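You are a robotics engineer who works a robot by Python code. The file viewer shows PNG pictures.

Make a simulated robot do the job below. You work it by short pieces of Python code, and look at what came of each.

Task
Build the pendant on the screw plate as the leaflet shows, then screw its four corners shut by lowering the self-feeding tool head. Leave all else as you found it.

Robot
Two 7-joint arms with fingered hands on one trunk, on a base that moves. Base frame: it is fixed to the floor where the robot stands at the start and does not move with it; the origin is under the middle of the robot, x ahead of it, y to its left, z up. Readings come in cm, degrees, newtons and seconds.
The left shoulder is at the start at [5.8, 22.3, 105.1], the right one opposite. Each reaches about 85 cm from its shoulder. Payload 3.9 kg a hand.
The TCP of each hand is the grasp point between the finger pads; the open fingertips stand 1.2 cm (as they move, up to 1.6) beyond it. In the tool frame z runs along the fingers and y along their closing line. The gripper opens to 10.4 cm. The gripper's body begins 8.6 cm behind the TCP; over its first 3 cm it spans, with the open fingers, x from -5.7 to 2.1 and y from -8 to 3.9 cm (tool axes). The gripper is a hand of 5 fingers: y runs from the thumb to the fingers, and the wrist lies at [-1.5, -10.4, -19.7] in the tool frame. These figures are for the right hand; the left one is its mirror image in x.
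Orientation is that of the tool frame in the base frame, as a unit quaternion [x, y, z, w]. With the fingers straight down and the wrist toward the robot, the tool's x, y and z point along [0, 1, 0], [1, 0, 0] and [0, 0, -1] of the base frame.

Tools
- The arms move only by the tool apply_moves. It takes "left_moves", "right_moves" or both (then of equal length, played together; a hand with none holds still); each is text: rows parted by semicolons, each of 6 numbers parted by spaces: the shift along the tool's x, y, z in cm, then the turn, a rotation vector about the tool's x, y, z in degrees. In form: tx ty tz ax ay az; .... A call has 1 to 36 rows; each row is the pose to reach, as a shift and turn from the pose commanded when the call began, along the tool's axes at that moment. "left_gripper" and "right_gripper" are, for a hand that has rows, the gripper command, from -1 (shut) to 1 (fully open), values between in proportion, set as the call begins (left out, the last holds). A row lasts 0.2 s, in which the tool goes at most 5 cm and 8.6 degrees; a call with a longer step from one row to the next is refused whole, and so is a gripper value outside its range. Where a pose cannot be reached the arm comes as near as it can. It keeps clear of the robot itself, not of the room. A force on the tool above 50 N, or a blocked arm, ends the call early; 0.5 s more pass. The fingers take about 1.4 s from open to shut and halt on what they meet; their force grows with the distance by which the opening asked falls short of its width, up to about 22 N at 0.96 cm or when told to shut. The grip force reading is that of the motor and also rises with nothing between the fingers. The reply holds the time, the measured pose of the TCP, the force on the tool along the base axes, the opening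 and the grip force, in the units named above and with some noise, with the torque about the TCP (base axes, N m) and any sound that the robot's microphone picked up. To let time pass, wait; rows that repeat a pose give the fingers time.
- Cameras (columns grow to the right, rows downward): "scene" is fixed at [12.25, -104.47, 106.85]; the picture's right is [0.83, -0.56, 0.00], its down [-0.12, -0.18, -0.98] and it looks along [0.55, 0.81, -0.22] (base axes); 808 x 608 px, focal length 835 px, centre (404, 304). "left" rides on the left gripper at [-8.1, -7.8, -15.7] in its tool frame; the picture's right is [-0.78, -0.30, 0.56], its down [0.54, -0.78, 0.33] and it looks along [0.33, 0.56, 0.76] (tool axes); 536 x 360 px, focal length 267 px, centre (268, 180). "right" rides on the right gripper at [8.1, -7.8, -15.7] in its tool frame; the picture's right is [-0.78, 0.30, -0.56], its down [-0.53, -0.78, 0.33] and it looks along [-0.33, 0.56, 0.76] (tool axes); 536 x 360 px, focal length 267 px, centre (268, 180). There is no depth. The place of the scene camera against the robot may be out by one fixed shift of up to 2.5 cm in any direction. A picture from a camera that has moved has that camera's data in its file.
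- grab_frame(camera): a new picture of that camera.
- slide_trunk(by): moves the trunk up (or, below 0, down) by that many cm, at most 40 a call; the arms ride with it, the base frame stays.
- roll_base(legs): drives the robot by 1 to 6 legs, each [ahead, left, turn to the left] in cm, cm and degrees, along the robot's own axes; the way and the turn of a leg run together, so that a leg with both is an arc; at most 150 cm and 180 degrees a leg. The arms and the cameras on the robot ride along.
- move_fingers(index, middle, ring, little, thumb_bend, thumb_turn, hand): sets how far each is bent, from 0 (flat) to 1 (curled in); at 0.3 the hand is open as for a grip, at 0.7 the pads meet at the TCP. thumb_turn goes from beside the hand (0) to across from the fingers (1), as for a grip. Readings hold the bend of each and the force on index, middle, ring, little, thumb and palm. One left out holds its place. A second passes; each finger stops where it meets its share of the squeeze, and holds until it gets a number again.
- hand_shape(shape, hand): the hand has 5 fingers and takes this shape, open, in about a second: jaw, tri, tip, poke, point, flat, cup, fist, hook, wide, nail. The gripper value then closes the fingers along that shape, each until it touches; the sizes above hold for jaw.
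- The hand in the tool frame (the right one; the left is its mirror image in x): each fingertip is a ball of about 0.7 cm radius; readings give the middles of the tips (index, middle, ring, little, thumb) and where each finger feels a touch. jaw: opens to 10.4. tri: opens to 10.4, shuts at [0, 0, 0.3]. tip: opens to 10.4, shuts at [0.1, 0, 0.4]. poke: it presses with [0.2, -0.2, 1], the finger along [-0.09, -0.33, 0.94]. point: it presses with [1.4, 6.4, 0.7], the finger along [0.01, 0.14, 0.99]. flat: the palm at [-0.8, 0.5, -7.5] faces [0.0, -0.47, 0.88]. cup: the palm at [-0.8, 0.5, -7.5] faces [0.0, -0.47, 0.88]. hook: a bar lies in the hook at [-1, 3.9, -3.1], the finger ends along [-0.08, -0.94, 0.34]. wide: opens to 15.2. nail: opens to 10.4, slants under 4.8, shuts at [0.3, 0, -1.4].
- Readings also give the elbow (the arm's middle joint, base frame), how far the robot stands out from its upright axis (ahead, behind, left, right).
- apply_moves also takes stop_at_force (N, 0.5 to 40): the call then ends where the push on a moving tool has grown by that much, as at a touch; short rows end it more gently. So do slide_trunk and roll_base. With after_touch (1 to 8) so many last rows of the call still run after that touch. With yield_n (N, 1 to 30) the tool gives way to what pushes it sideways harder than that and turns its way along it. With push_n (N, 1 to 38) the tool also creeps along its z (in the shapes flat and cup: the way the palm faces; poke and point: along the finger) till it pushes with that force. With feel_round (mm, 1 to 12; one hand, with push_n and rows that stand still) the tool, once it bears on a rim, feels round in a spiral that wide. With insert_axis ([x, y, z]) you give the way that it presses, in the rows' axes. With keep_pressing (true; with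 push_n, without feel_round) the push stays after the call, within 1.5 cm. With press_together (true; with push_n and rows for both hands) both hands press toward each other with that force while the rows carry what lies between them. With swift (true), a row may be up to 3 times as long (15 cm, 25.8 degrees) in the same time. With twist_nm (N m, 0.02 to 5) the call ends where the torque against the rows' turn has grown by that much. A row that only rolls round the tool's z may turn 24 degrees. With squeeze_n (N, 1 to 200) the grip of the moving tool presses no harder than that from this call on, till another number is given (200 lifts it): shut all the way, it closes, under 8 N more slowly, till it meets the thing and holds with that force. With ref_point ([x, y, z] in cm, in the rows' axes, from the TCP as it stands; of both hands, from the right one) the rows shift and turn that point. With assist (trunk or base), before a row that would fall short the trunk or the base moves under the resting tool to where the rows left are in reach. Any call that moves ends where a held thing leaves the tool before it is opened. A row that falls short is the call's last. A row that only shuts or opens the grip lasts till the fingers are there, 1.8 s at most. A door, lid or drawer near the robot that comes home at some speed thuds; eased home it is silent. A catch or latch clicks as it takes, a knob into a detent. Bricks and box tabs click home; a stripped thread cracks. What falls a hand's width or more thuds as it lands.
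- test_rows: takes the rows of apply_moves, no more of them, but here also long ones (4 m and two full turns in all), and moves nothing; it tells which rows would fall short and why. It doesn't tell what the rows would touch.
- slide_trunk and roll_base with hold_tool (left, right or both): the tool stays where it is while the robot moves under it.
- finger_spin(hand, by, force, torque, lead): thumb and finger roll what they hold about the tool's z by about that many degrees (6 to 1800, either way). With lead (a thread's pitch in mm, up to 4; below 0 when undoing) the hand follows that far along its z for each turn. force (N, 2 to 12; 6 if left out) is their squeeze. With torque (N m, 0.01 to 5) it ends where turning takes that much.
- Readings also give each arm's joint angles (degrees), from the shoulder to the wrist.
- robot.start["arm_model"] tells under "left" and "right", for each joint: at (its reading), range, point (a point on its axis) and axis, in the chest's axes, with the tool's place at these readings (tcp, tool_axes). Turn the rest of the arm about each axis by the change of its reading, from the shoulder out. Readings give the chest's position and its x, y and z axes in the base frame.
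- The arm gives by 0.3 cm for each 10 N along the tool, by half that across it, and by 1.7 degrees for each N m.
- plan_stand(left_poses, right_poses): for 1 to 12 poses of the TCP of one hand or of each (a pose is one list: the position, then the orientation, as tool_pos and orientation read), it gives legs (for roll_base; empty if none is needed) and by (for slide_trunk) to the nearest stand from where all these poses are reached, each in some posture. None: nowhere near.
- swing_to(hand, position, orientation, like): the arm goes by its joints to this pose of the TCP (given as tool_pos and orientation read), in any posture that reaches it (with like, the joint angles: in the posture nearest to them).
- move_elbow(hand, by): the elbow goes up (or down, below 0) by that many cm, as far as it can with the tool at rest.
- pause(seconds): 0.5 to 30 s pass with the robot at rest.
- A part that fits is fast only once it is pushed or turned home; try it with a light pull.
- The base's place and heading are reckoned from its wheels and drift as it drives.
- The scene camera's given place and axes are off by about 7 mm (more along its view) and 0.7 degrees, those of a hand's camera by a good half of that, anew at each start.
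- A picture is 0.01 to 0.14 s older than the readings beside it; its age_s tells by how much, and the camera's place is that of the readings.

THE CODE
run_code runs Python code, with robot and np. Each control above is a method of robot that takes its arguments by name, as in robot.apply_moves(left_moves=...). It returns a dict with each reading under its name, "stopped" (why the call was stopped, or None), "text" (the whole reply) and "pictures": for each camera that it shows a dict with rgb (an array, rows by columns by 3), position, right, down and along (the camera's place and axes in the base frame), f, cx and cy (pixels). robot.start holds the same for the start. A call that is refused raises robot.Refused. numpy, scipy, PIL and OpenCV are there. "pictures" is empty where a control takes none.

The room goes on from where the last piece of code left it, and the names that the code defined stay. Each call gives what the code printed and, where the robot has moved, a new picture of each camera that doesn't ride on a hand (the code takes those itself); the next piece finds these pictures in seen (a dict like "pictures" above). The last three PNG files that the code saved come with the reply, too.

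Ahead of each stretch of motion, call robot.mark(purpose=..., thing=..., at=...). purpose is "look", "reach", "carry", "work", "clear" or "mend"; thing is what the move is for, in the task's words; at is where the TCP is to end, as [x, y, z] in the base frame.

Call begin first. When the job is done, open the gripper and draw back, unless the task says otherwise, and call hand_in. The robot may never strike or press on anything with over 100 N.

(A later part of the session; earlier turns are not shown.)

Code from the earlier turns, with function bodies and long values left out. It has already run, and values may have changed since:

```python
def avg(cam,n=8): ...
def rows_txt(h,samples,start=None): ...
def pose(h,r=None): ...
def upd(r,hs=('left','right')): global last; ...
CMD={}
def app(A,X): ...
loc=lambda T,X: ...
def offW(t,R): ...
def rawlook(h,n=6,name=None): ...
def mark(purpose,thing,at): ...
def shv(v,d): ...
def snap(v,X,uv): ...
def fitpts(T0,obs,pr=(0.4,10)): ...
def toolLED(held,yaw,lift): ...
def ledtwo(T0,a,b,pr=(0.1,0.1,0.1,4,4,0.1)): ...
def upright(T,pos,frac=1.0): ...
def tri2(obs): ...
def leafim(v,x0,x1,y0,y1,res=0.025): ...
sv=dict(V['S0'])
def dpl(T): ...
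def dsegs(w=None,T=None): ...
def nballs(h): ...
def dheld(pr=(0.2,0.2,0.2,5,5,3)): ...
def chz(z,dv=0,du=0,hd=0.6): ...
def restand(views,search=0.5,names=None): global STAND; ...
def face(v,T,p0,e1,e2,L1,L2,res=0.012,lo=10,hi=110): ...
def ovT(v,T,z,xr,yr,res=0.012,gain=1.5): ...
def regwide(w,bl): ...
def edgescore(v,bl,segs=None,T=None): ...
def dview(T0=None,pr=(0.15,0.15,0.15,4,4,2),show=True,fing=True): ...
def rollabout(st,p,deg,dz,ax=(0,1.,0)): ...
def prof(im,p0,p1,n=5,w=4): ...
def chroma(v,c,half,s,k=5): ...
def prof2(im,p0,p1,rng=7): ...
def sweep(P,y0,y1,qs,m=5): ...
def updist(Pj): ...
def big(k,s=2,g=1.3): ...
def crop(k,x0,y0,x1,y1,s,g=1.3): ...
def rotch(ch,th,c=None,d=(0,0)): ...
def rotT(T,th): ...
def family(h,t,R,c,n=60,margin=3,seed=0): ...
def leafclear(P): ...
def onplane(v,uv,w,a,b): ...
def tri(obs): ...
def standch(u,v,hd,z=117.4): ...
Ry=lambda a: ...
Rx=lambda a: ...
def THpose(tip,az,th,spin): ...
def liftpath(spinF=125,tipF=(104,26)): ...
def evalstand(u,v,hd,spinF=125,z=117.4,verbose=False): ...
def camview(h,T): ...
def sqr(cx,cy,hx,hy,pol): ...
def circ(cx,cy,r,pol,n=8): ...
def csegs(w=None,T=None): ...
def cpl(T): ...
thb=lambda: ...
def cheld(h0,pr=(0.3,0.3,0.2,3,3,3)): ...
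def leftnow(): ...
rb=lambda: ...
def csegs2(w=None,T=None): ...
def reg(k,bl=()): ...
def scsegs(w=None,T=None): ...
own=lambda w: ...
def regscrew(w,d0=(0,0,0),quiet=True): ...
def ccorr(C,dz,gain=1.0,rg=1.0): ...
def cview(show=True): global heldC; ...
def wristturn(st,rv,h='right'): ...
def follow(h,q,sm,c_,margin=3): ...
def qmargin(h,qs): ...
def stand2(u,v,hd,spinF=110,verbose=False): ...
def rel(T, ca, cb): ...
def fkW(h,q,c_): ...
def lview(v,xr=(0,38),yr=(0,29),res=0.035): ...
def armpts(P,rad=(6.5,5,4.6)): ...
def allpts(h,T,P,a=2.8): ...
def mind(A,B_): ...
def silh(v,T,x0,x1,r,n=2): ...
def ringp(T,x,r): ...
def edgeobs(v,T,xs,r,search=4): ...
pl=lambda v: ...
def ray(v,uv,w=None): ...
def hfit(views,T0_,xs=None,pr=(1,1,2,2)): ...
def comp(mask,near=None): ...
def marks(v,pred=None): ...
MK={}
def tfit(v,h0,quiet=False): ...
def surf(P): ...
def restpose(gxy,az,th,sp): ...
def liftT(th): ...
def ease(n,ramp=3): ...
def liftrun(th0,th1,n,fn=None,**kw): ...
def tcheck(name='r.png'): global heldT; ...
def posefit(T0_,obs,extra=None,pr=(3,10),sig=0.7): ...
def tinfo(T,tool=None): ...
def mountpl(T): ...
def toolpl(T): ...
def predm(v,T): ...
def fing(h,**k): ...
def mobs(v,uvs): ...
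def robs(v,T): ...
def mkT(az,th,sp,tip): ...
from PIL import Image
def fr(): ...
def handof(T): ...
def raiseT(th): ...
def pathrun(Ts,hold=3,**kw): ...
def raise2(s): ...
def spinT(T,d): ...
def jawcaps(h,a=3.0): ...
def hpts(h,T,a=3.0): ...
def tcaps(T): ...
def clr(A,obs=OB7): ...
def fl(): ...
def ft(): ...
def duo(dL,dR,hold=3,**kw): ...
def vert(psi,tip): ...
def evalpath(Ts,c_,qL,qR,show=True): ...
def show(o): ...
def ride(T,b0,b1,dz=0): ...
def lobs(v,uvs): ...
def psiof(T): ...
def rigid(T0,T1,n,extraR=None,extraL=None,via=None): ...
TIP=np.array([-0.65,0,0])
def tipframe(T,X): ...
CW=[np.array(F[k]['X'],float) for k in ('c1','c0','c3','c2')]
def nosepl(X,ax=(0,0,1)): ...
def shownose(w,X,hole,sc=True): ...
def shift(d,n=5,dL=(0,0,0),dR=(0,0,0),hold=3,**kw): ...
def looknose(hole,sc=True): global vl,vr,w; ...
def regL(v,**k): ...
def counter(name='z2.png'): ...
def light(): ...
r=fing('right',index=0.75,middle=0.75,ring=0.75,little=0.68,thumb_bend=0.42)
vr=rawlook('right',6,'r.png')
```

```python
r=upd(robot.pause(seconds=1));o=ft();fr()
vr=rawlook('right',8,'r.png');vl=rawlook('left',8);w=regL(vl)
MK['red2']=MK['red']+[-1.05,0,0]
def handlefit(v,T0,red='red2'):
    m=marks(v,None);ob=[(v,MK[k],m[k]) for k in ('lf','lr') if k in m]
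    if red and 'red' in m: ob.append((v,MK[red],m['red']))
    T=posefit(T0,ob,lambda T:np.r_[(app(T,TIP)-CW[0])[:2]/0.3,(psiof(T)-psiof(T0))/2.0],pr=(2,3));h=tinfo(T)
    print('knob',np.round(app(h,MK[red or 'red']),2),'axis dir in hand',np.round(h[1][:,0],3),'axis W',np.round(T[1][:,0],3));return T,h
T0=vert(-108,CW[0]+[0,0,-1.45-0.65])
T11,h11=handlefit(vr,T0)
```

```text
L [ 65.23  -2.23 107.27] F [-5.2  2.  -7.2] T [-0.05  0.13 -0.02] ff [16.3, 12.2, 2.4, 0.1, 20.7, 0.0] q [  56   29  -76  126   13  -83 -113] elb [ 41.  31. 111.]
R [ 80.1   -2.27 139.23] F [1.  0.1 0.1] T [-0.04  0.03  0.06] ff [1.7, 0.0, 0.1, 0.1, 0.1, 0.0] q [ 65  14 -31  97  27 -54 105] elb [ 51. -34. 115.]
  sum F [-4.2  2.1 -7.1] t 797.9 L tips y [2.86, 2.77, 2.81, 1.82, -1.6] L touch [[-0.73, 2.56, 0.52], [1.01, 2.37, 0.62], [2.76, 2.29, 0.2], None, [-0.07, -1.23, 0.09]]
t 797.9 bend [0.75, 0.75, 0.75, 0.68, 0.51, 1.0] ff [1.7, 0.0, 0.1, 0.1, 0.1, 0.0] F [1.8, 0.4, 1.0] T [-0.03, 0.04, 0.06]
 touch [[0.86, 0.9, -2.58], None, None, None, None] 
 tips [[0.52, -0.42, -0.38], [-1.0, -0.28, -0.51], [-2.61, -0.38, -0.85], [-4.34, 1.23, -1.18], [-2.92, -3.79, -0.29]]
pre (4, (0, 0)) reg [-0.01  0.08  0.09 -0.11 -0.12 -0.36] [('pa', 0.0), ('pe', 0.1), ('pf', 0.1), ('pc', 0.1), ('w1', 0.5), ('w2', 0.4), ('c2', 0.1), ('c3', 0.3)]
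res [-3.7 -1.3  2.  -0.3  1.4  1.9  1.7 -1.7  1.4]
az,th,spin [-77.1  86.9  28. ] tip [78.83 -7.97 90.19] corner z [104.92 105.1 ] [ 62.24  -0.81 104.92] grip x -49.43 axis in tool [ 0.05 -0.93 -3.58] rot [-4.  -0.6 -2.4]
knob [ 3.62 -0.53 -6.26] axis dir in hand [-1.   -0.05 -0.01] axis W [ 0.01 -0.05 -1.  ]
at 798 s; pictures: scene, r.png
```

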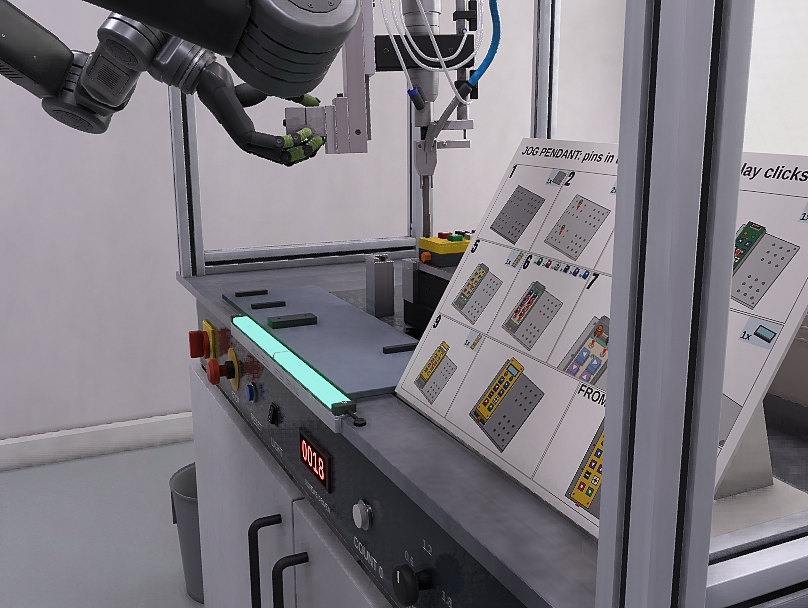

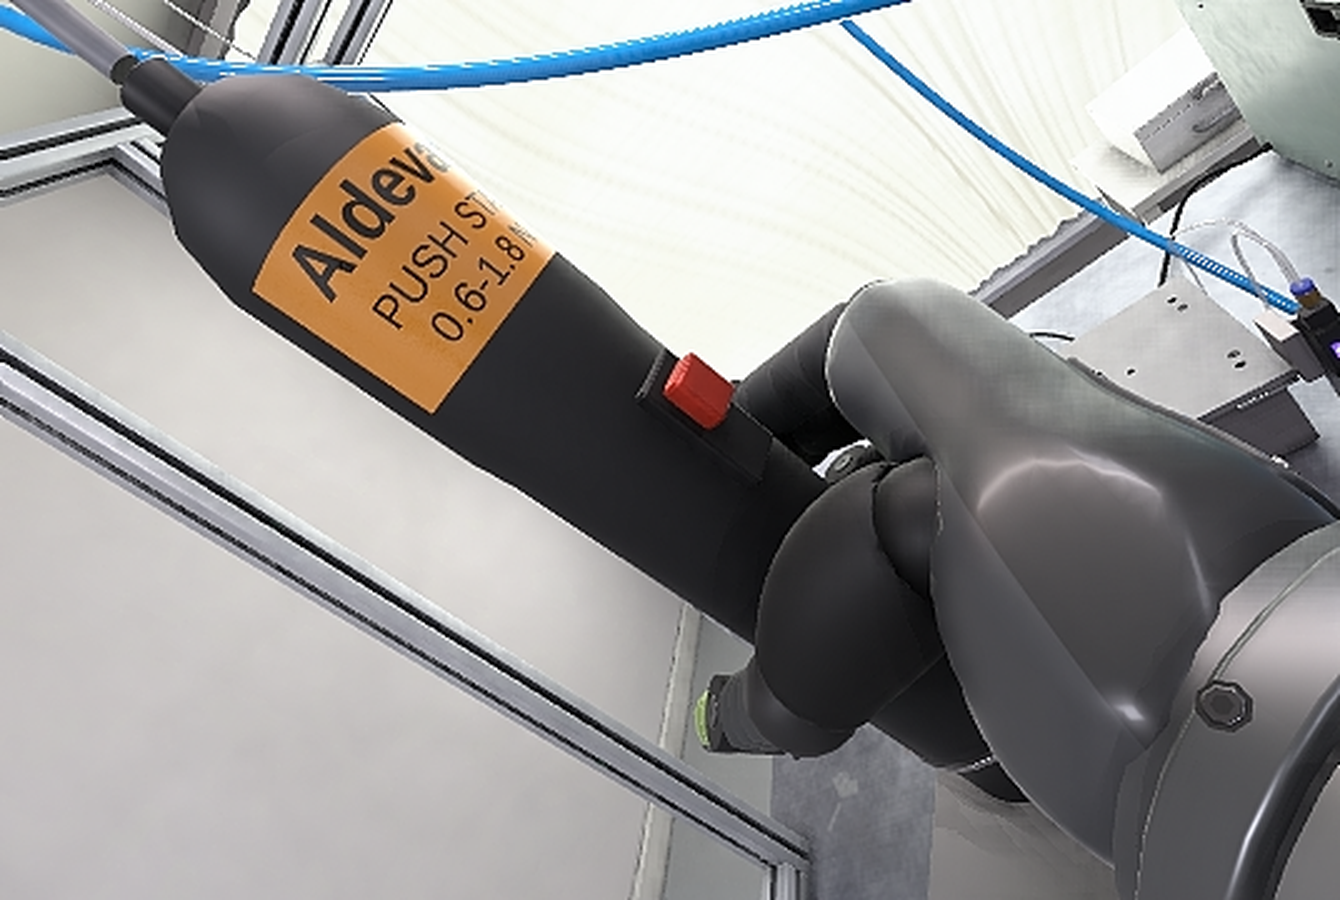

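```python
def rslide(dloc,n=6,hold=2,**kw):
    b0=pose('right');d=b0[1]@np.array(dloc,float)
    sm=[(b0[0]+d*s,b0[1]) for s in ease(n)];sm+=[sm[-1]]*hold
    r=upd(robot.apply_moves(right_moves=rows_txt('right',sm,b0),**kw),('right',));CMD.clear()
    if r.get('stopped'): print('STOPPED',r['stopped'])
    if 'heard' in r: print('HEARD',r['heard'])
    return r
mark('mend','tool head slider',pose('right')[0]+[0,0,4.4])
r=rslide([4.4,0.2,0],8,3,squeeze_n=16);o=ft();fr()
vr=rawlook('right',6,'r.png')
T11,h11=handlefit(vr,T11,red=None);print(app(h11,MK['red2']))
```

```text
L [ 65.24  -2.27 107.24] F [-4.9  1.8 -8.1] T [-0.07  0.17 -0.03] ff [15.5, 13.0, 2.4, 0.0, 20.4, 0.0] q [  56   29  -76  126   13  -83 -113] elb [ 41.  31. 111.]
R [ 79.87  -2.12 143.56] F [ 0.7 -0.1 -0.3] T [-0.04  0.03  0.  ] ff [1.3, 0.1, 0.1, 0.0, 0.1, 0.0] q [ 71  13 -30  94  30 -58 105] elb [ 52. -33. 118.]
  sum F [-4.2  1.7 -8.5] t 800.7 L tips y [2.86, 2.77, 2.81, 1.82, -1.7] L touch [[-0.7, 2.4, 0.49], [1.1, 2.37, 0.63], [2.84, 2.28, 0.1], None, [-0.03, -1.19, 0.1]]
t 800.7 bend [0.76, 0.75, 0.75, 0.68, 0.36, 1.0] ff [1.3, 0.1, 0.1, 0.0, 0.1, 0.0] F [0.4, -0.3, -0.1] T [-0.03, 0.04, 0.0]
 touch [[0.81, 0.87, -2.93], None, None, None, None] 
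 tips [[0.48, -0.82, -0.54], [-1.0, -0.28, -0.51], [-2.61, -0.38, -0.85], [-4.34, 1.23, -1.18], [-2.96, -3.99, -0.22]]
res [-1.1  1.4  0.9 -1.1  0.6 -0.7 -0.4]
az,th,spin [-40.8  87.9  65.2] tip [78.51 -7.64 90.11] corner z [104.8  104.85] [ 61.77  -0.7  104.8 ] grip x -53.64 axis in tool [ 0.01 -1.51 -5.01] rot [-3.2  1.3 -2. ]
knob [-1.76 -1.39 -7.68] axis dir in hand [-1.   -0.04  0.03] axis W [ 0.03 -0.02 -1.  ]
[-0.71 -1.35 -7.7 ]
at 801 s; pictures: scene, r.png
```

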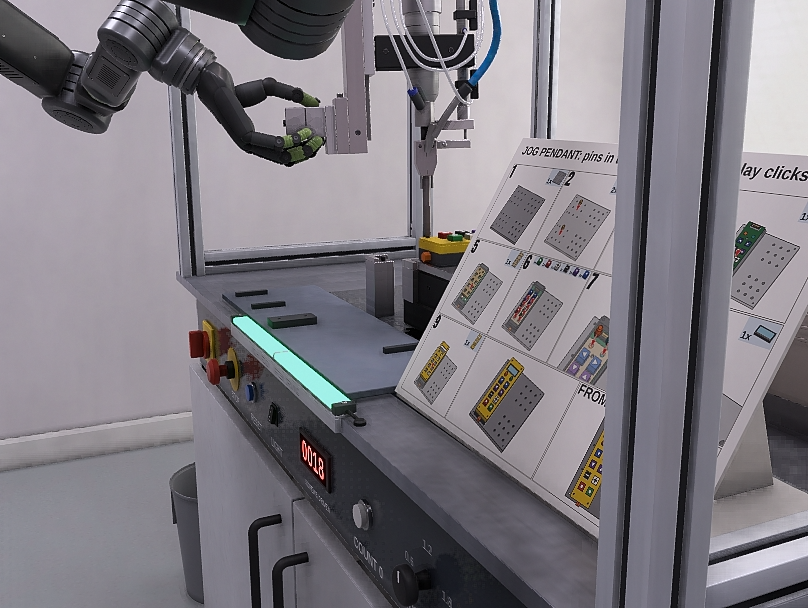

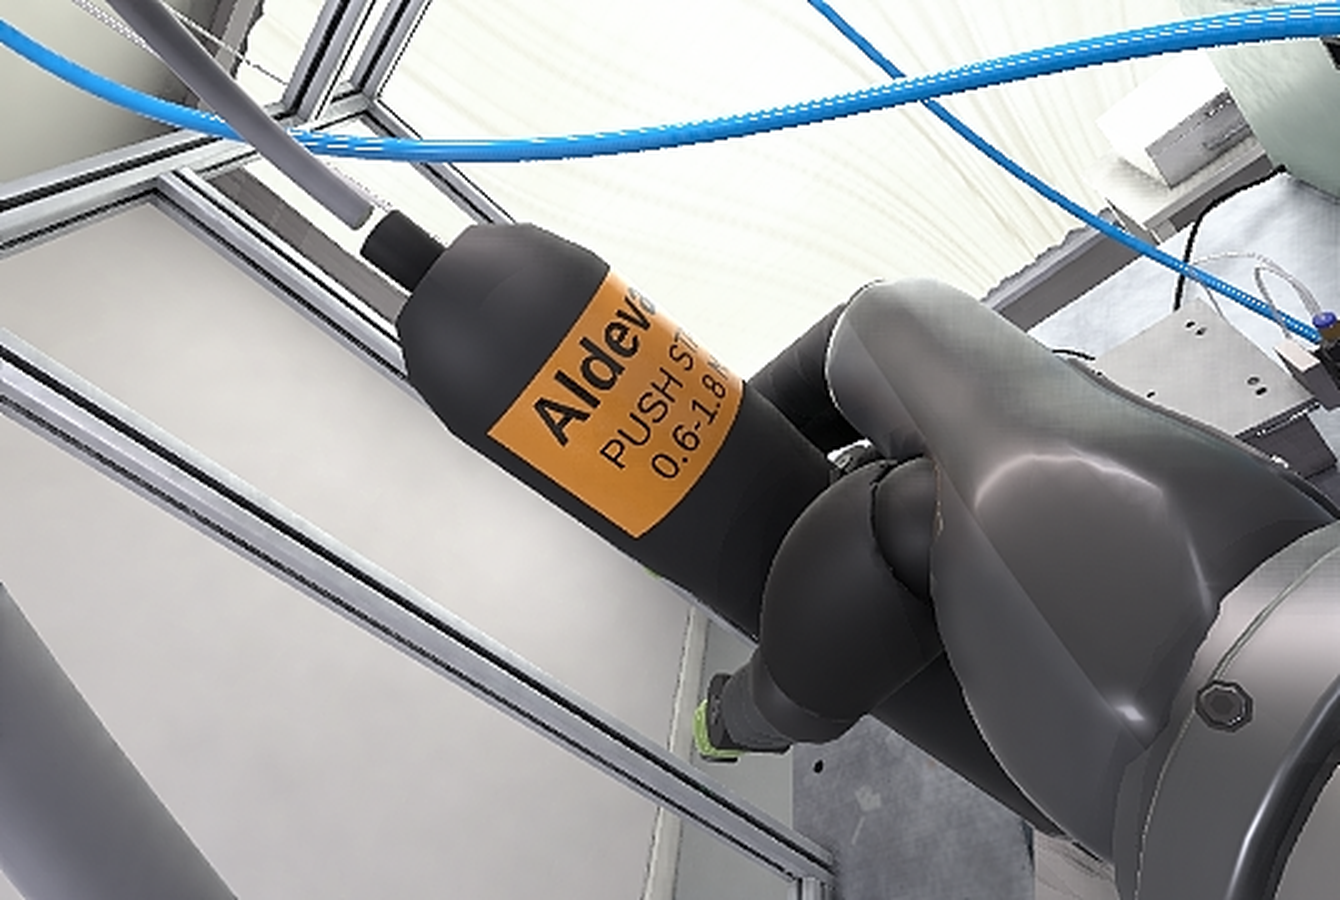

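```python
r=fing('right',index=0.9,middle=0.9,ring=0.9)
o=ft();fr()
```

```text
right t=802.1 [ 79.87  -2.12 143.55] ypr [-18.85   4.4   88.03] F [1.63 0.57 0.8 ] T [ 0.09 -0.09  0.04] w 3.11 g 4.7 ff [1.1, 0.0, 4.2, 0.1, 3.6, 0.1] q [70.8, 12.8, -29.7, 94.2, 29.5, -57.5, 104.7] elb [ 52.45 -33.11 118.27]
  >> right_mean force [1.23, 0.0, 0.13]
  >> right_touch [[0.98, 1.36, -4.7], None, [-2.42, -1.27, -2.95], None, [0.28, -2.63, -6.51]]
[[0.4, -1.39, -1.0], [-1.01, -1.6, -2.28], [-2.29, -1.97, -2.64], [-4.34, 1.23, -1.18], [-2.84, -4.39, -0.22]] [0.79, 0.83, 0.83, 0.68, 0.43, 1.0]
L [ 65.3   -2.35 107.07] F [-5.4  1.1 -8.2] T [ 0.01  0.14 -0.06] ff [14.5, 14.1, 2.8, 0.0, 20.0, 0.0] q [  56   29  -76  126   13  -83 -113] elb [ 41.  31. 111.]
R [ 79.87  -2.12 143.55] F [1.2 0.2 0.1] T [ 0.09 -0.09  0.04] ff [1.1, 0.0, 4.2, 0.1, 3.6, 0.1] q [ 71  13 -30  94  30 -58 105] elb [ 52. -33. 118.]
  sum F [-4.2  1.3 -8. ] t 802.1 L tips y [2.86, 2.77, 2.88, 1.82, -1.7] L touch [[-0.68, 2.38, 0.61], [1.16, 2.54, 0.69], [2.8, 2.27, 0.11], None, [-0.06, -1.23, 0.18]]
t 802.1 bend [0.79, 0.83, 0.83, 0.68, 0.43, 1.0] ff [1.1, 0.0, 4.2, 0.1, 3.6, 0.1] F [1.7, 0.3, 0.8] T [0.08, -0.1, 0.04]
 touch [[0.98, 1.36, -4.7], None, [-2.42, -1.27, -2.95], None, [0.28, -2.63, -6.51]] 
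 tips [[0.4, -1.39, -1.0], [-1.01, -1.6, -2.28], [-2.29, -1.97, -2.64], [-4.34, 1.23, -1.18], [-2.84, -4.39, -0.22]]
at 802 s; pictures: scene
```

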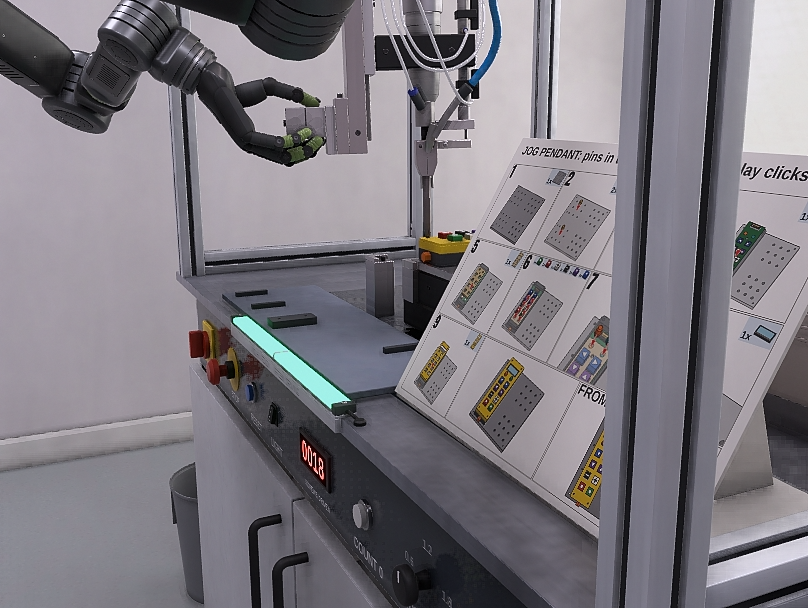

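```python
r=fing('right',index=1,middle=1,ring=1)
r=upd(robot.pause(seconds=1));o=ft();fr()
```

```text
right t=803.3 [ 79.85  -2.13 143.56] ypr [-18.89   4.36  87.97] F [ 1.    0.06 -1.  ] T [ 0.07 -0.04 -0.03] w 3.06 g 5.2 ff [1.5, 2.8, 2.4, 0.1, 3.7, 0.5] q [70.8, 12.8, -29.7, 94.3, 29.3, -57.5, 104.8] elb [ 52.31 -33.02 118.3 ]
  >> right_mean force [1.41, 0.06, 0.13]
  >> right_touch [[0.98, 1.66, -5.34], [-0.88, -1.73, -3.67], [-2.64, 0.0, -3.58], None, [0.39, -2.29, -6.93]]
[[0.5, -1.32, -1.3], [-0.95, -2.17, -3.3], [-2.28, -2.32, -3.14], [-4.34, 1.23, -1.18], [-2.63, -4.3, -0.21]] [0.8, 0.88, 0.86, 0.68, 0.43, 1.0]
L [ 65.36  -2.2  107.33] F [-3.9  0.3 -7.6] T [ 0.05  0.11 -0.05] ff [13.7, 13.8, 1.5, 0.0, 19.0, 0.0] q [  56   28  -76  126   13  -83 -113] elb [ 41.  31. 111.]
R [ 79.87  -2.14 143.57] F [0.9 0.5 0.4] T [ 0.01 -0.01 -0.07] ff [2.4, 2.1, 3.2, 0.0, 6.2, 1.1] q [ 71  13 -30  94  29 -58 105] elb [ 52. -33. 118.]
  sum F [-3.1  0.7 -7.2] t 804.3 L tips y [2.82, 2.77, 2.88, 1.82, -1.7] L touch [[-0.56, 2.39, 0.55], [1.22, 2.35, 0.68], [2.82, 2.39, 0.15], None, [-0.04, -1.29, 0.09]]
t 804.3 bend [0.8, 0.89, 0.86, 0.68, 0.38, 1.0] ff [2.4, 2.1, 3.2, 0.0, 6.2, 1.1] F [0.1, -0.3, 0.5] T [0.01, -0.01, -0.07]
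 touch [[1.04, 1.83, -5.36], [-0.94, -1.64, -3.81], [-2.73, 0.11, -3.52], None, [0.29, -2.23, -6.99]] 
 tips [[0.51, -1.21, -1.34], [-0.89, -2.1, -3.38], [-2.28, -2.32, -3.14], [-4.34, 1.23, -1.18], [-2.77, -4.49, -0.19]]
at 804 s; pictures: scene
```

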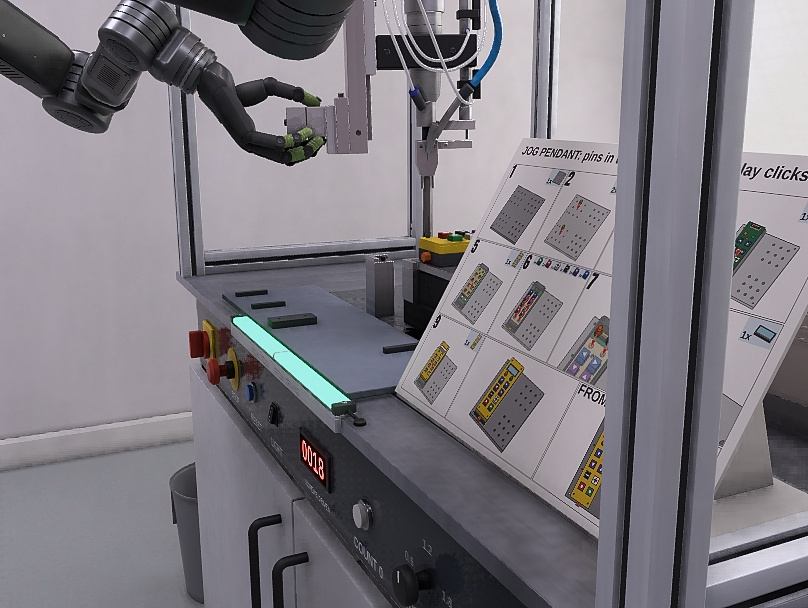

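```python
mark('mend','tool head slider',pose('right')[0]+[0,0,-3.5])
b0=pose('right');dl=b0[1].T@np.array([0,0,-3.5]);print(dl)
r=rslide(dl,12,3,stop_at_force=22);o=ft();fr();print(light())
vr=rawlook('right',6,'r.png')
```

```text
[-3.49 -0.27  0.13]
HEARD click
L [ 65.4   -2.3  107.35] F [-4.3  1.5 -8.2] T [ 0.1   0.14 -0.07] ff [14.5, 15.9, 1.8, 0.1, 19.5, 0.1] q [  56   29  -77  126   13  -83 -113] elb [ 41.  31. 111.]
R [ 79.73  -2.01 140.64] F [ 0.8  0.7 10.3] T [-0.35  0.19  0.04] ff [0.6, 3.1, 5.1, 0.1, 3.4, 6.2] q [ 67  14 -31  96  28 -55 105] elb [ 52. -34. 116.]
  sum F [-3.4  2.2  2.1] t 807.5 L tips y [2.82, 2.77, 2.88, 1.82, -1.57] L touch [[-0.74, 2.47, 0.46], [1.21, 2.45, 0.66], [2.8, 2.44, 0.13], None, [0.04, -1.23, 0.04]]
t 807.5 bend [0.8, 0.88, 0.86, 0.68, 0.38, 1.0] ff [0.6, 3.1, 5.1, 0.1, 3.4, 6.2] F [0.9, 0.1, 10.2] T [-0.32, 0.24, 0.04]
 touch [[1.0, 1.74, -5.22], [-0.94, -1.7, -3.73], [-2.59, -0.1, -3.37], None, [0.13, -2.22, -6.79]] 
 tips [[0.53, -1.23, -1.34], [-0.92, -2.21, -3.37], [-2.4, -2.26, -3.25], [-4.34, 1.23, -1.18], [-2.66, -4.42, -0.25]]
[162. 240. 231.]
at 808 s; pictures: scene, r.png
```

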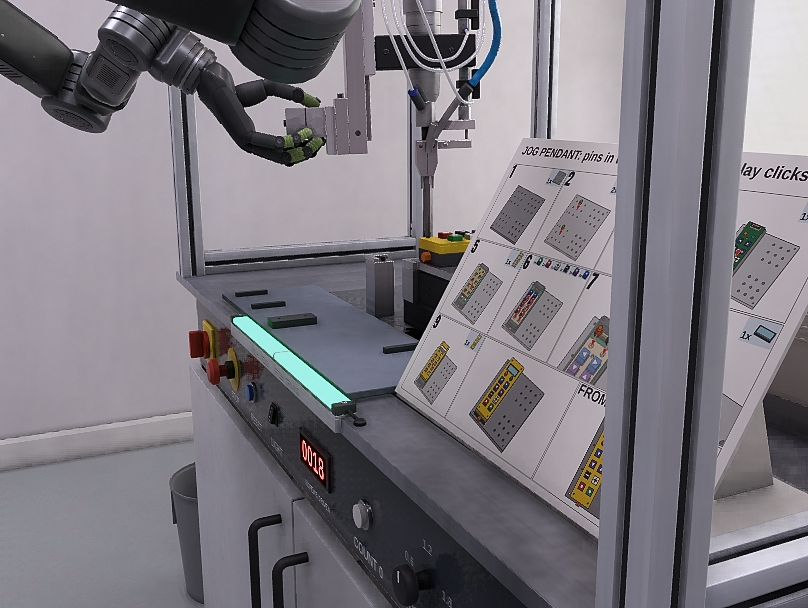

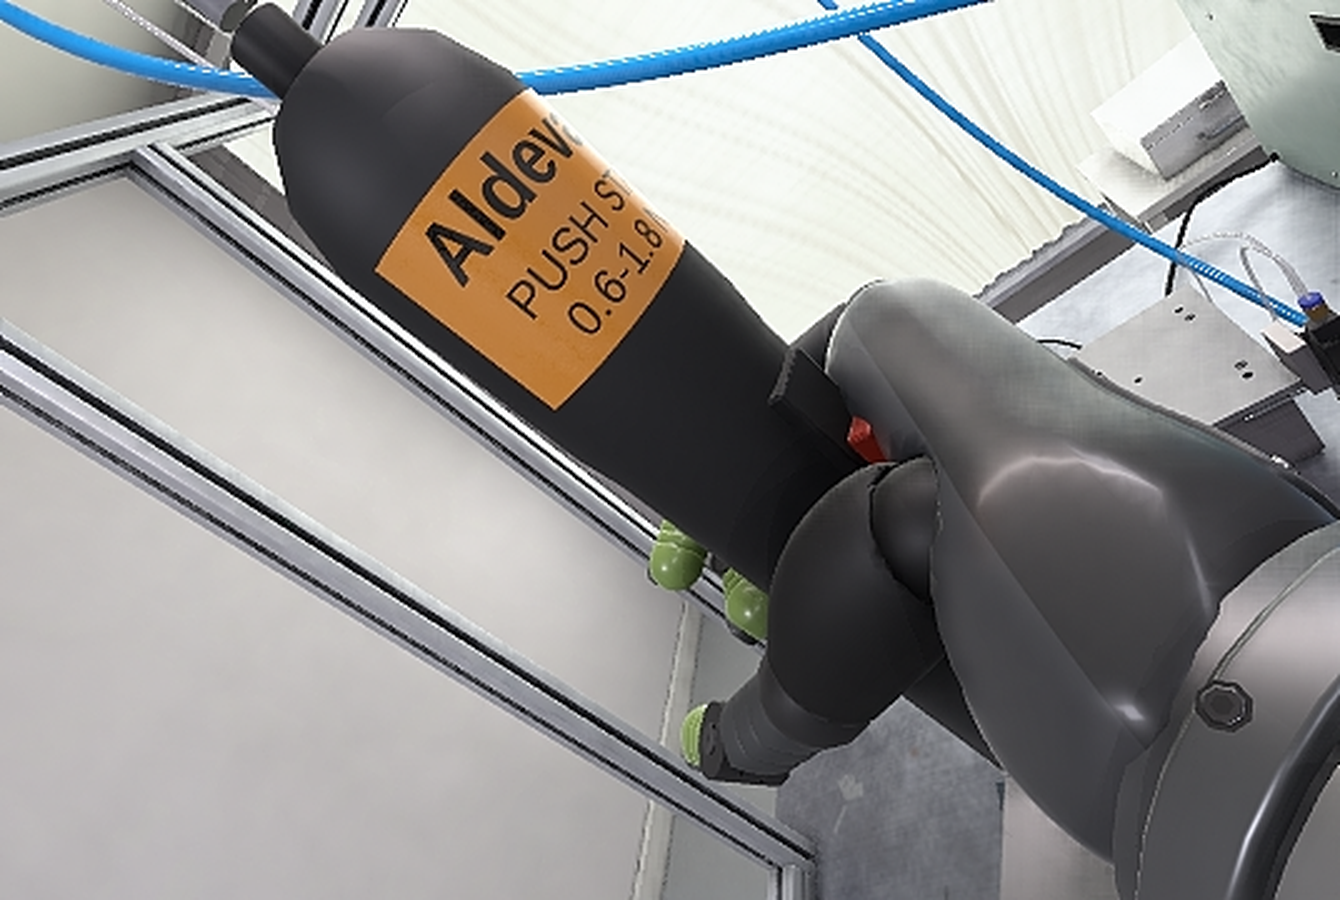

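```python
r=fing('right',index=0.77,middle=0.78,ring=0.78)
if 'heard' in r: print('HEARD',r['heard'])
vr=rawlook('right',4)
T11,h11=handlefit(vr,T11,red=None)
gx=loc(h11,[0,0,-3])[0];print('grip x',gx)
dz=-(-45.8-gx);print(dz)
assert -6<dz<-2
mark('reach','tool head',pose('right')[0]+[0,0,dz])
b0=pose('right');dl=b0[1].T@np.array([0,0,dz])
r=rslide(dl,10,3,stop_at_force=15,squeeze_n=200);o=ft();fr();print(light())
vr=rawlook('right',6,'r.png');T11,h11=handlefit(vr,T11,red='red')
```

```text
right t=808.8 [ 80.11  -2.2  140.14] ypr [-18.78   4.38  87.85] F [-0.25  0.26  0.6 ] T [-0.01  0.03  0.03] w 3.05 g 0.0 ff [0.9, 0.0, 0.0, 0.0, 0.0, 0.1] q [66.1, 13.9, -30.6, 96.6, 27.6, -54.9, 105.4] elb [ 51.71 -33.6  115.72]
  >> right_mean force [0.65, -0.03, 1.82]
  >> right_touch [[1.21, 1.45, -4.89], None, None, None, None]
[[0.43, -1.15, -0.97], [-0.9, -1.63, -1.75], [-2.38, -1.52, -1.68], [-4.34, 1.23, -1.18], [-2.61, -4.38, -0.19]] [0.78, 0.82, 0.8, 0.68, 0.45, 1.0]
res [-1.3  1.6  1.1 -1.3  0.7 -0.9 -0.5]
az,th,spin [-22.3  88.4  84.6] tip [78.55 -7.7  89.84] corner z [104.66 104.67] [ 61.97  -0.68 104.66] grip x -50.39 axis in tool [-0.05 -1.1  -5.6 ] rot [-2.1  2.  -2.4]
knob [ 1.4  -0.89 -8.37] axis dir in hand [-1.   -0.05  0.04] axis W [ 0.03 -0.01 -1.  ]
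grip x -50.38584778428852
-4.585847784288525
L [ 65.26  -2.35 107.32] F [-3.3  1.7 -7.8] T [-0.    0.07  0.02] ff [15.6, 11.1, 1.2, 0.1, 19.4, 0.0] q [  56   28  -77  126   12  -83 -113] elb [ 41.  31. 111.]
R [ 80.    -2.02 135.66] F [ 0.6  0.2 -0.1] T [0.   0.   0.04] ff [0.8, 0.0, 0.1, 0.0, 0.0, 0.1] q [ 59  14 -31  99  25 -51 105] elb [ 50. -34. 112.]
  sum F [-2.7  1.9 -7.9] t 812.1 L tips y [2.86, 2.86, 2.88, 1.82, -1.56] L touch [[-0.63, 2.47, 0.54], [1.27, 2.34, 0.44], [2.82, 2.27, 0.11], None, [0.02, -1.16, 0.13]]
t 812.1 bend [0.77, 0.79, 0.78, 0.68, 0.45, 1.0] ff [0.8, 0.0, 0.1, 0.0, 0.0, 0.1] F [0.5, 0.3, 0.3] T [0.0, 0.0, 0.04]
 touch [[1.23, 1.53, -4.46], None, None, None, None] 
 tips [[0.5, -0.82, -0.75], [-0.97, -1.35, -0.97], [-2.49, -1.29, -1.17], [-4.34, 1.23, -1.18], [-2.61, -4.38, -0.19]]
[162. 240. 231.]
res [-1.   1.1  0.9 -1.3 -0.1  0.5  1.  -1.3 -0.3]
az,th,spin [-64.4  87.7  43. ] tip [78.62 -7.84 89.93] corner z [104.69 104.8 ] [ 62.21  -0.29 104.69] grip x -45.83 axis in tool [ 0.02 -0.91 -4.7 ] rot [-1.6  0.5 -2.4]
knob [ 6.1  -0.51 -7.48] axis dir in hand [-1.   -0.05  0.01] axis W [ 0.02 -0.04 -1.  ]
at 812 s; pictures: scene, r.png
```

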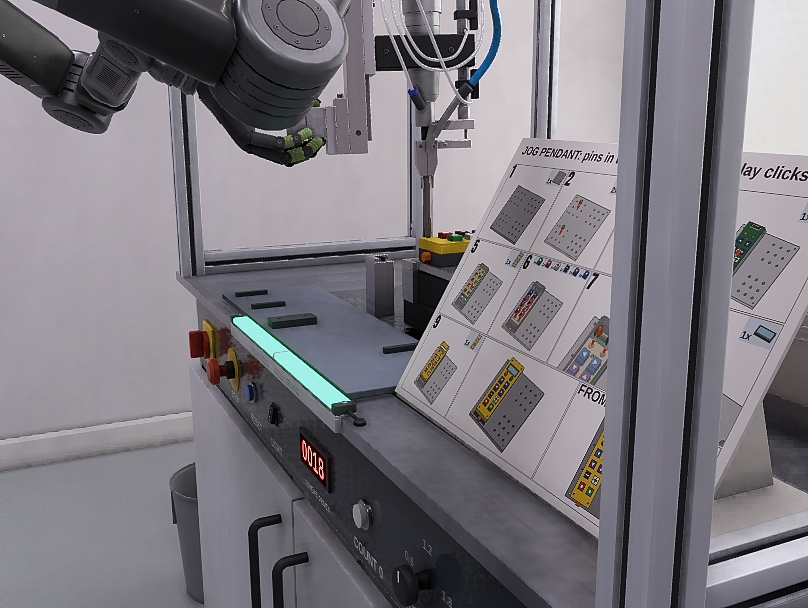

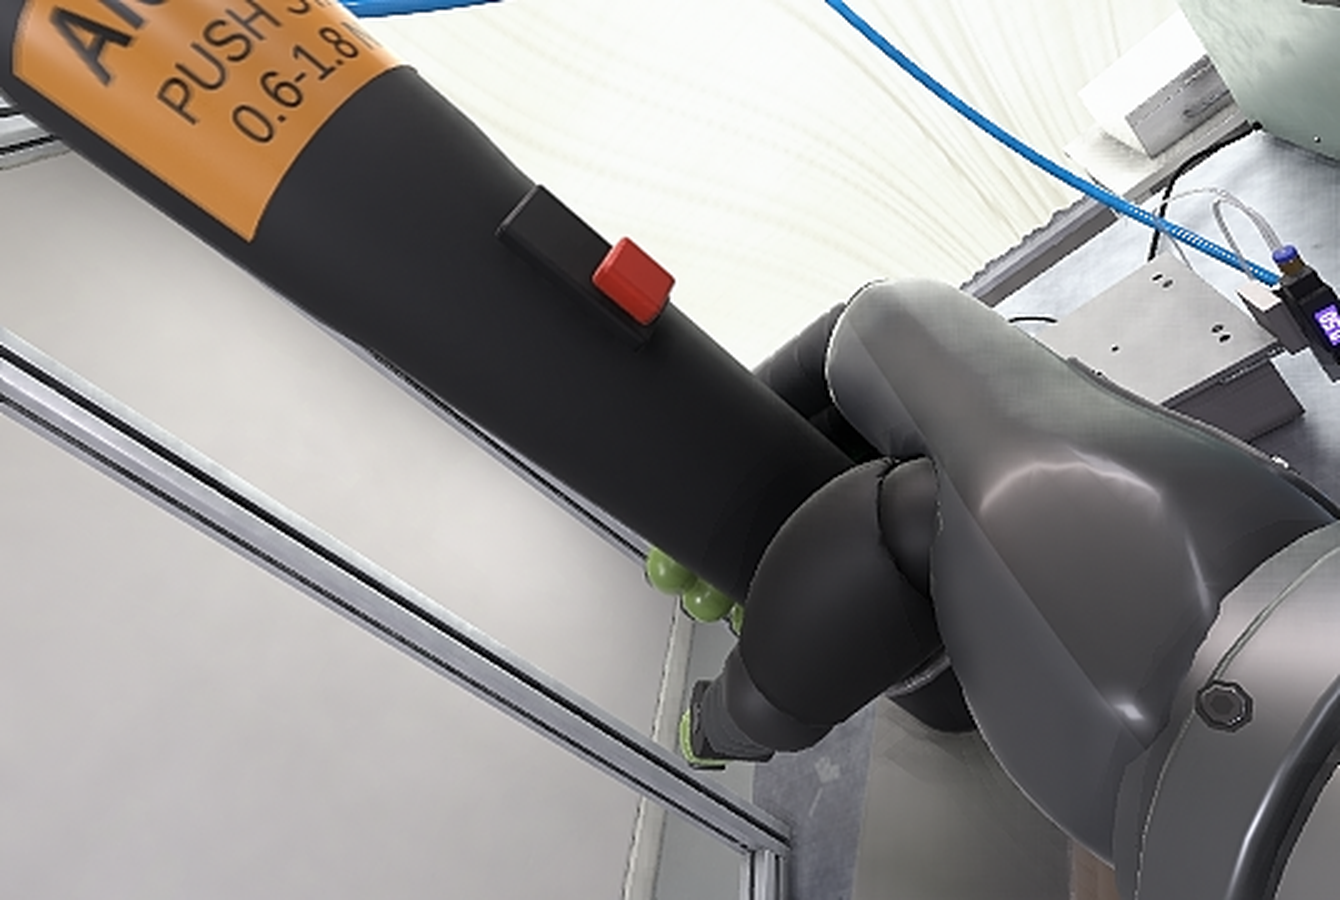

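```python
r=fing('right',index=1,middle=1,ring=1)
r=fing('right',little=0.95,thumb_bend=0.95)
o=ft();fr()
```

```text
right t=813.9 [ 80.    -2.03 135.69] ypr [-18.78   4.38  87.85] F [ 0.62 -0.71 -1.3 ] T [ 0.06 -0.1   0.05] w 3.0 g 3.0 ff [0.0, 0.0, 3.9, 0.0, 2.2, 0.0] q [59.4, 14.5, -30.8, 99.1, 24.6, -51.0, 105.1] elb [ 50.17 -34.34 112.45]
  >> right_mean force [1.35, -0.09, 0.25]
  >> right_touch [None, None, [-2.53, -0.25, -3.87], None, [0.61, -2.21, -7.04]]
[[0.51, -1.32, -1.37], [-0.87, -2.04, -2.99], [-2.23, -2.8, -3.56], [-4.34, 1.23, -1.18], [-2.65, -4.3, -0.22]] [0.8, 0.87, 0.87, 0.68, 0.46, 1.0]
right t=814.9 [ 79.99  -2.03 135.69] ypr [-18.88   4.63  87.8 ] F [ 1.02 -0.04 -0.1 ] T [-0.08 -0.3   0.13] w 2.44 g 11.6 ff [0.0, 7.5, 2.4, 8.0, 5.2, 0.0] q [59.3, 14.5, -30.9, 99.1, 24.5, -50.9, 105.0] elb [ 50.17 -34.34 112.45]
  >> right_mean force [0.85, -0.07, 0.47]
  >> right_touch [None, [-1.06, -1.61, -4.22], [-2.86, 1.28, -4.96], [-4.51, 1.23, -5.67], [0.26, -2.13, -6.76]]
[[0.54, -1.34, -1.47], [-0.94, -2.05, -3.77], [-2.18, -2.57, -3.23], [-3.64, -0.88, -2.22], [-2.5, -3.28, -0.02]] [0.8, 0.9, 0.87, 0.78, 0.4, 1.0]
L [ 65.44  -2.35 107.26] F [-3.3  0.6 -7.9] T [ 0.06  0.08 -0.01] ff [13.5, 12.7, 1.6, 0.0, 19.0, 0.0] q [  56   28  -77  126   12  -83 -113] elb [ 41.  31. 111.]
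R [ 79.99  -2.03 135.69] F [0.9 0.1 0.5] T [-0.08 -0.3   0.13] ff [0.0, 7.5, 2.4, 8.0, 5.2, 0.0] q [ 59  14 -31  99  24 -51 105] elb [ 50. -34. 112.]
  sum F [-2.4  0.6 -7.5] t 814.9 L tips y [2.78, 2.86, 2.88, 1.82, -1.71] L touch [[-0.65, 2.37, 0.57], [1.17, 2.4, 0.58], [2.77, 2.4, 0.05], None, [0.03, -1.2, 0.13]]
t 814.9 bend [0.8, 0.9, 0.87, 0.78, 0.4, 1.0] ff [0.0, 7.5, 2.4, 8.0, 5.2, 0.0] F [1.0, -0.2, -0.1] T [-0.13, -0.28, 0.13]
 touch [None, [-1.06, -1.61, -4.22], [-2.86, 1.28, -4.96], [-4.51, 1.23, -5.67], [0.26, -2.13, -6.76]] 
 tips [[0.54, -1.34, -1.47], [-0.94, -2.05, -3.77], [-2.18, -2.57, -3.23], [-3.64, -0.88, -2.22], [-2.5, -3.28, -0.02]]
at 815 s; pictures: scene
```

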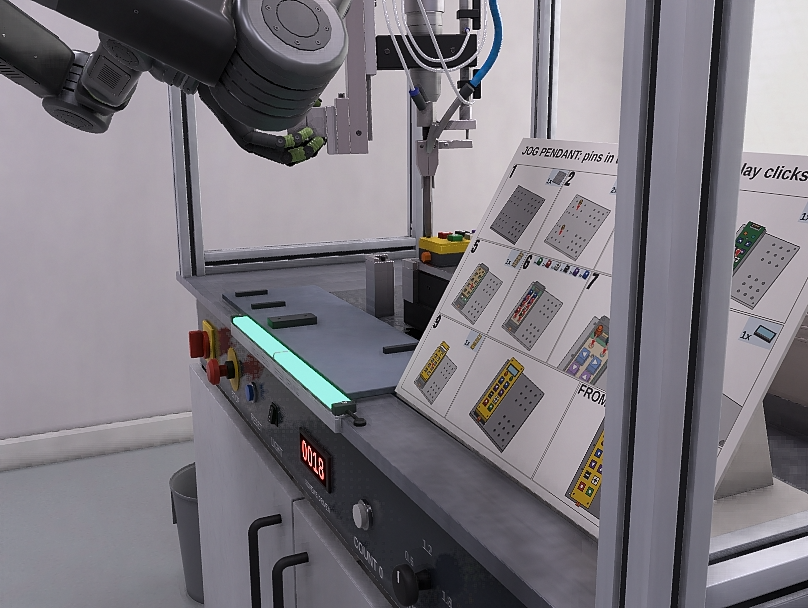

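```python
r=upd(robot.pause(seconds=2));fr()
r=fing('right',index=1,ring=1)
r=upd(robot.pause(seconds=1.5));o=ft();fr()
```

```text
t 816.9 bend [0.8, 0.9, 0.87, 0.79, 0.39, 1.0] ff [0.0, 7.4, 2.0, 8.9, 6.1, 0.1] F [1.2, -0.1, 0.0] T [-0.13, -0.36, 0.09]
 touch [None, [-1.01, -1.7, -4.27], [-2.9, 1.3, -5.11], [-4.57, 1.2, -5.49], [0.3, -2.14, -6.7]] 
 tips [[0.54, -1.34, -1.47], [-0.88, -1.99, -3.87], [-2.18, -2.57, -3.23], [-3.6, -1.07, -2.31], [-2.48, -3.31, -0.13]]
right t=817.8 [ 79.97  -2.04 135.7 ] ypr [-18.83   5.04  87.84] F [ 0.18 -0.48 -0.1 ] T [-0.15 -0.35  0.05] w 2.65 g 16.4 ff [3.1, 7.2, 0.0, 12.0, 10.4, 0.1] q [59.3, 14.6, -30.9, 99.2, 24.6, -50.6, 104.8] elb [ 50.03 -34.17 112.01]
  >> right_mean force [0.98, -0.13, 0.21]
  >> right_touch [[0.94, 1.67, -5.49], [-1.02, -1.74, -4.15], None, [-4.57, 1.15, -5.47], [0.28, -2.07, -6.78]]
[[0.32, -1.95, -2.69], [-0.93, -1.85, -3.97], [-2.34, -2.3, -3.38], [-3.6, -1.07, -2.31], [-2.53, -3.01, -0.08]] [0.86, 0.9, 0.87, 0.79, 0.4, 1.0]
L [ 65.45  -2.35 107.25] F [-1.7  0.7 -5.9] T [ 0.09  0.08 -0.03] ff [13.2, 12.2, 1.4, 0.1, 19.9, 0.0] q [  56   28  -77  126   12  -83 -113] elb [ 41.  31. 111.]
R [ 79.97  -2.04 135.7 ] F [0.4 0.  0.5] T [-0.12 -0.33  0.06] ff [2.5, 7.4, 0.1, 12.0, 10.0, 0.1] q [ 59  15 -31  99  25 -51 105] elb [ 50. -34. 112.]
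  sum F [-1.2  0.8 -5.5] t 819.3 L tips y [2.78, 2.86, 2.97, 1.82, -1.71] L touch [[-0.66, 2.38, 0.45], [1.2, 2.45, 0.67], [2.85, 2.39, 0.08], None, [0.05, -1.18, 0.07]]
t 819.3 bend [0.86, 0.9, 0.87, 0.79, 0.41, 1.0] ff [2.5, 7.4, 0.1, 12.0, 10.0, 0.1] F [0.5, 0.1, 1.4] T [-0.17, -0.31, 0.06]
 touch [[0.96, 1.68, -5.52], [-0.97, -1.75, -4.21], None, [-4.59, 1.27, -5.5], [0.22, -2.12, -6.68]] 
 tips [[0.27, -1.77, -2.88], [-0.88, -1.95, -3.85], [-2.34, -2.3, -3.38], [-3.6, -1.07, -2.31], [-2.53, -3.01, -0.08]]
at 819 s; pictures: scene
```

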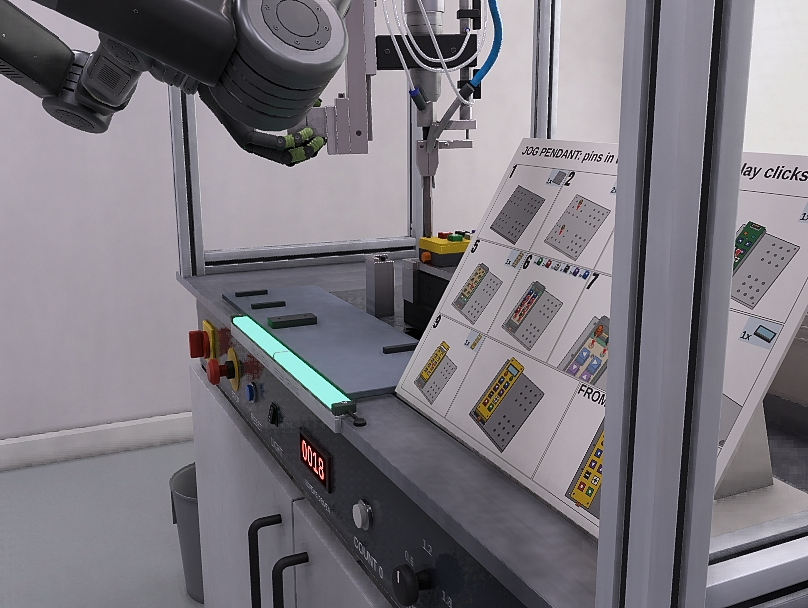

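```python
r=fing('right',thumb_bend=1.0)
r=fing('right',ring=1.0)
o=ft();fr()
```

```text
right t=820.2 [ 79.98  -2.04 135.69] ypr [-18.81   4.92  87.81] F [1.09 0.18 0.5 ] T [-0.15 -0.28  0.05] w 2.57 g 12.3 ff [1.0, 8.4, 0.0, 9.8, 5.2, 0.0] q [59.4, 14.6, -30.9, 99.1, 24.6, -50.8, 104.8] elb [ 50.03 -34.17 112.01]
  >> right_mean force [0.22, -0.11, 0.56]
  >> right_touch [[0.99, 1.55, -5.5], [-0.93, -1.75, -4.22], None, [-4.63, 1.18, -5.55], [0.24, -2.26, -6.83]]
[[0.28, -1.83, -3.11], [-0.88, -1.95, -3.85], [-2.32, -2.33, -3.49], [-3.6, -1.07, -2.31], [-2.49, -2.77, -0.14]] [0.87, 0.91, 0.87, 0.79, 0.45, 1.0]
right t=821.1 [ 79.98  -2.05 135.68] ypr [-18.87   5.    87.77] F [ 0.62 -0.1  -0.4 ] T [-0.09 -0.3  -0.01] w 2.56 g 14.2 ff [0.3, 6.4, 5.6, 10.4, 5.0, 0.3] q [59.3, 14.6, -30.9, 99.1, 24.5, -50.8, 104.9] elb [ 50.03 -34.17 112.01]
  >> right_mean force [0.86, -0.06, 0.16]
  >> right_touch [[1.13, 1.62, -5.57], [-0.81, -1.75, -4.33], [-2.33, -1.74, -4.32], [-4.64, 1.17, -5.6], [0.25, -2.12, -6.88]]
[[0.37, -1.8, -3.25], [-0.88, -1.97, -4.01], [-2.3, -2.27, -4.09], [-3.57, -1.12, -2.28], [-2.44, -2.45, -0.41]] [0.88, 0.91, 0.89, 0.79, 0.49, 1.0]
L [ 65.44  -2.35 107.24] F [-1.9  0.5 -6.1] T [ 0.06  0.05 -0.07] ff [13.0, 12.2, 1.9, 0.0, 19.9, 0.0] q [  56   28  -77  126   12  -83 -113] elb [ 41.  31. 111.]
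R [ 79.98  -2.05 135.68] F [0.9 0.1 0.2] T [-0.09 -0.3  -0.01] ff [0.3, 6.4, 5.6, 10.4, 5.0, 0.3] q [ 59  15 -31  99  24 -51 105] elb [ 50. -34. 112.]
  sum F [-1.   0.6 -6. ] t 821.1 L tips y [2.78, 2.86, 2.97, 1.82, -1.71] L touch [[-0.72, 2.36, 0.51], [1.21, 2.33, 0.65], [2.92, 2.38, 0.12], None, [-0.03, -1.15, 0.06]]
t 821.1 bend [0.88, 0.91, 0.89, 0.79, 0.49, 1.0] ff [0.3, 6.4, 5.6, 10.4, 5.0, 0.3] F [0.6, -0.2, -0.4] T [-0.14, -0.28, -0.01]
 touch [[1.13, 1.62, -5.57], [-0.81, -1.75, -4.33], [-2.33, -1.74, -4.32], [-4.64, 1.17, -5.6], [0.25, -2.12, -6.88]] 
 tips [[0.37, -1.8, -3.25], [-0.88, -1.97, -4.01], [-2.3, -2.27, -4.09], [-3.57, -1.12, -2.28], [-2.44, -2.45, -0.41]]
at 821 s; pictures: scene
```

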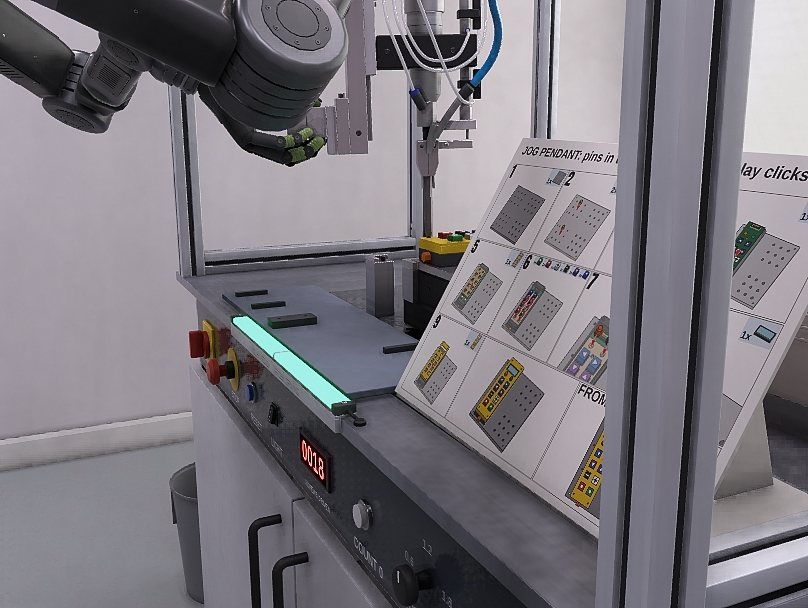

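```python
r=fing('right',index=1.0,middle=1.0,ring=1.0)
r=upd(robot.pause(seconds=2));o=ft();fr()
```

```text
right t=822.0 [ 79.98  -2.05 135.67] ypr [-18.95   5.01  87.96] F [ 0.96  0.36 -1.  ] T [-0.09 -0.41  0.  ] w 2.85 g 17.9 ff [4.6, 6.2, 5.8, 11.8, 5.6, 2.6] q [59.2, 14.5, -30.9, 99.2, 24.3, -50.7, 104.9] elb [ 49.99 -34.31 112.23]
  >> right_mean force [0.34, 0.45, -0.12]
  >> right_touch [[0.44, -1.38, -4.38], [-1.02, -1.55, -4.41], [-2.39, -1.68, -4.37], [-4.59, 1.17, -5.77], [0.23, -2.17, -6.92]]
[[0.56, -1.7, -4.0], [-0.91, -1.93, -4.11], [-2.29, -2.22, -4.29], [-3.57, -1.12, -2.28], [-2.23, -2.21, -0.63]] [0.91, 0.91, 0.9, 0.79, 0.5, 1.0]
L [ 65.46  -2.38 107.25] F [-1.8  0.1 -6. ] T [ 0.16  0.09 -0.05] ff [13.1, 13.6, 2.6, 0.0, 20.9, 0.1] q [  56   28  -77  126   13  -83 -113] elb [ 41.  31. 111.]
R [ 79.98  -2.05 135.67] F [0.4 0.4 0.1] T [-0.06 -0.39 -0.04] ff [4.9, 5.9, 5.6, 11.0, 4.9, 3.3] q [ 59  14 -31  99  24 -51 105] elb [ 50. -34. 112.]
  sum F [-1.4  0.5 -5.9] t 824.0 L tips y [2.78, 2.8, 2.97, 1.82, -1.71] L touch [[-0.73, 2.42, 0.46], [1.23, 2.52, 0.7], [2.8, 2.37, 0.06], None, [0.02, -1.23, 0.1]]
t 824.0 bend [0.91, 0.91, 0.9, 0.79, 0.5, 1.0] ff [4.9, 5.9, 5.6, 11.0, 4.9, 3.3] F [0.5, 1.0, -0.1] T [-0.12, -0.38, -0.04]
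 touch [[0.5, -1.34, -4.38], [-1.06, -1.64, -4.54], [-2.36, -1.78, -4.36], [-4.52, 1.18, -5.79], [0.24, -2.21, -6.9]] 
 tips [[0.56, -1.7, -4.0], [-0.91, -1.93, -4.11], [-2.29, -2.22, -4.29], [-3.57, -1.12, -2.28], [-2.22, -1.88, -0.82]]
at 824 s; pictures: scene
```

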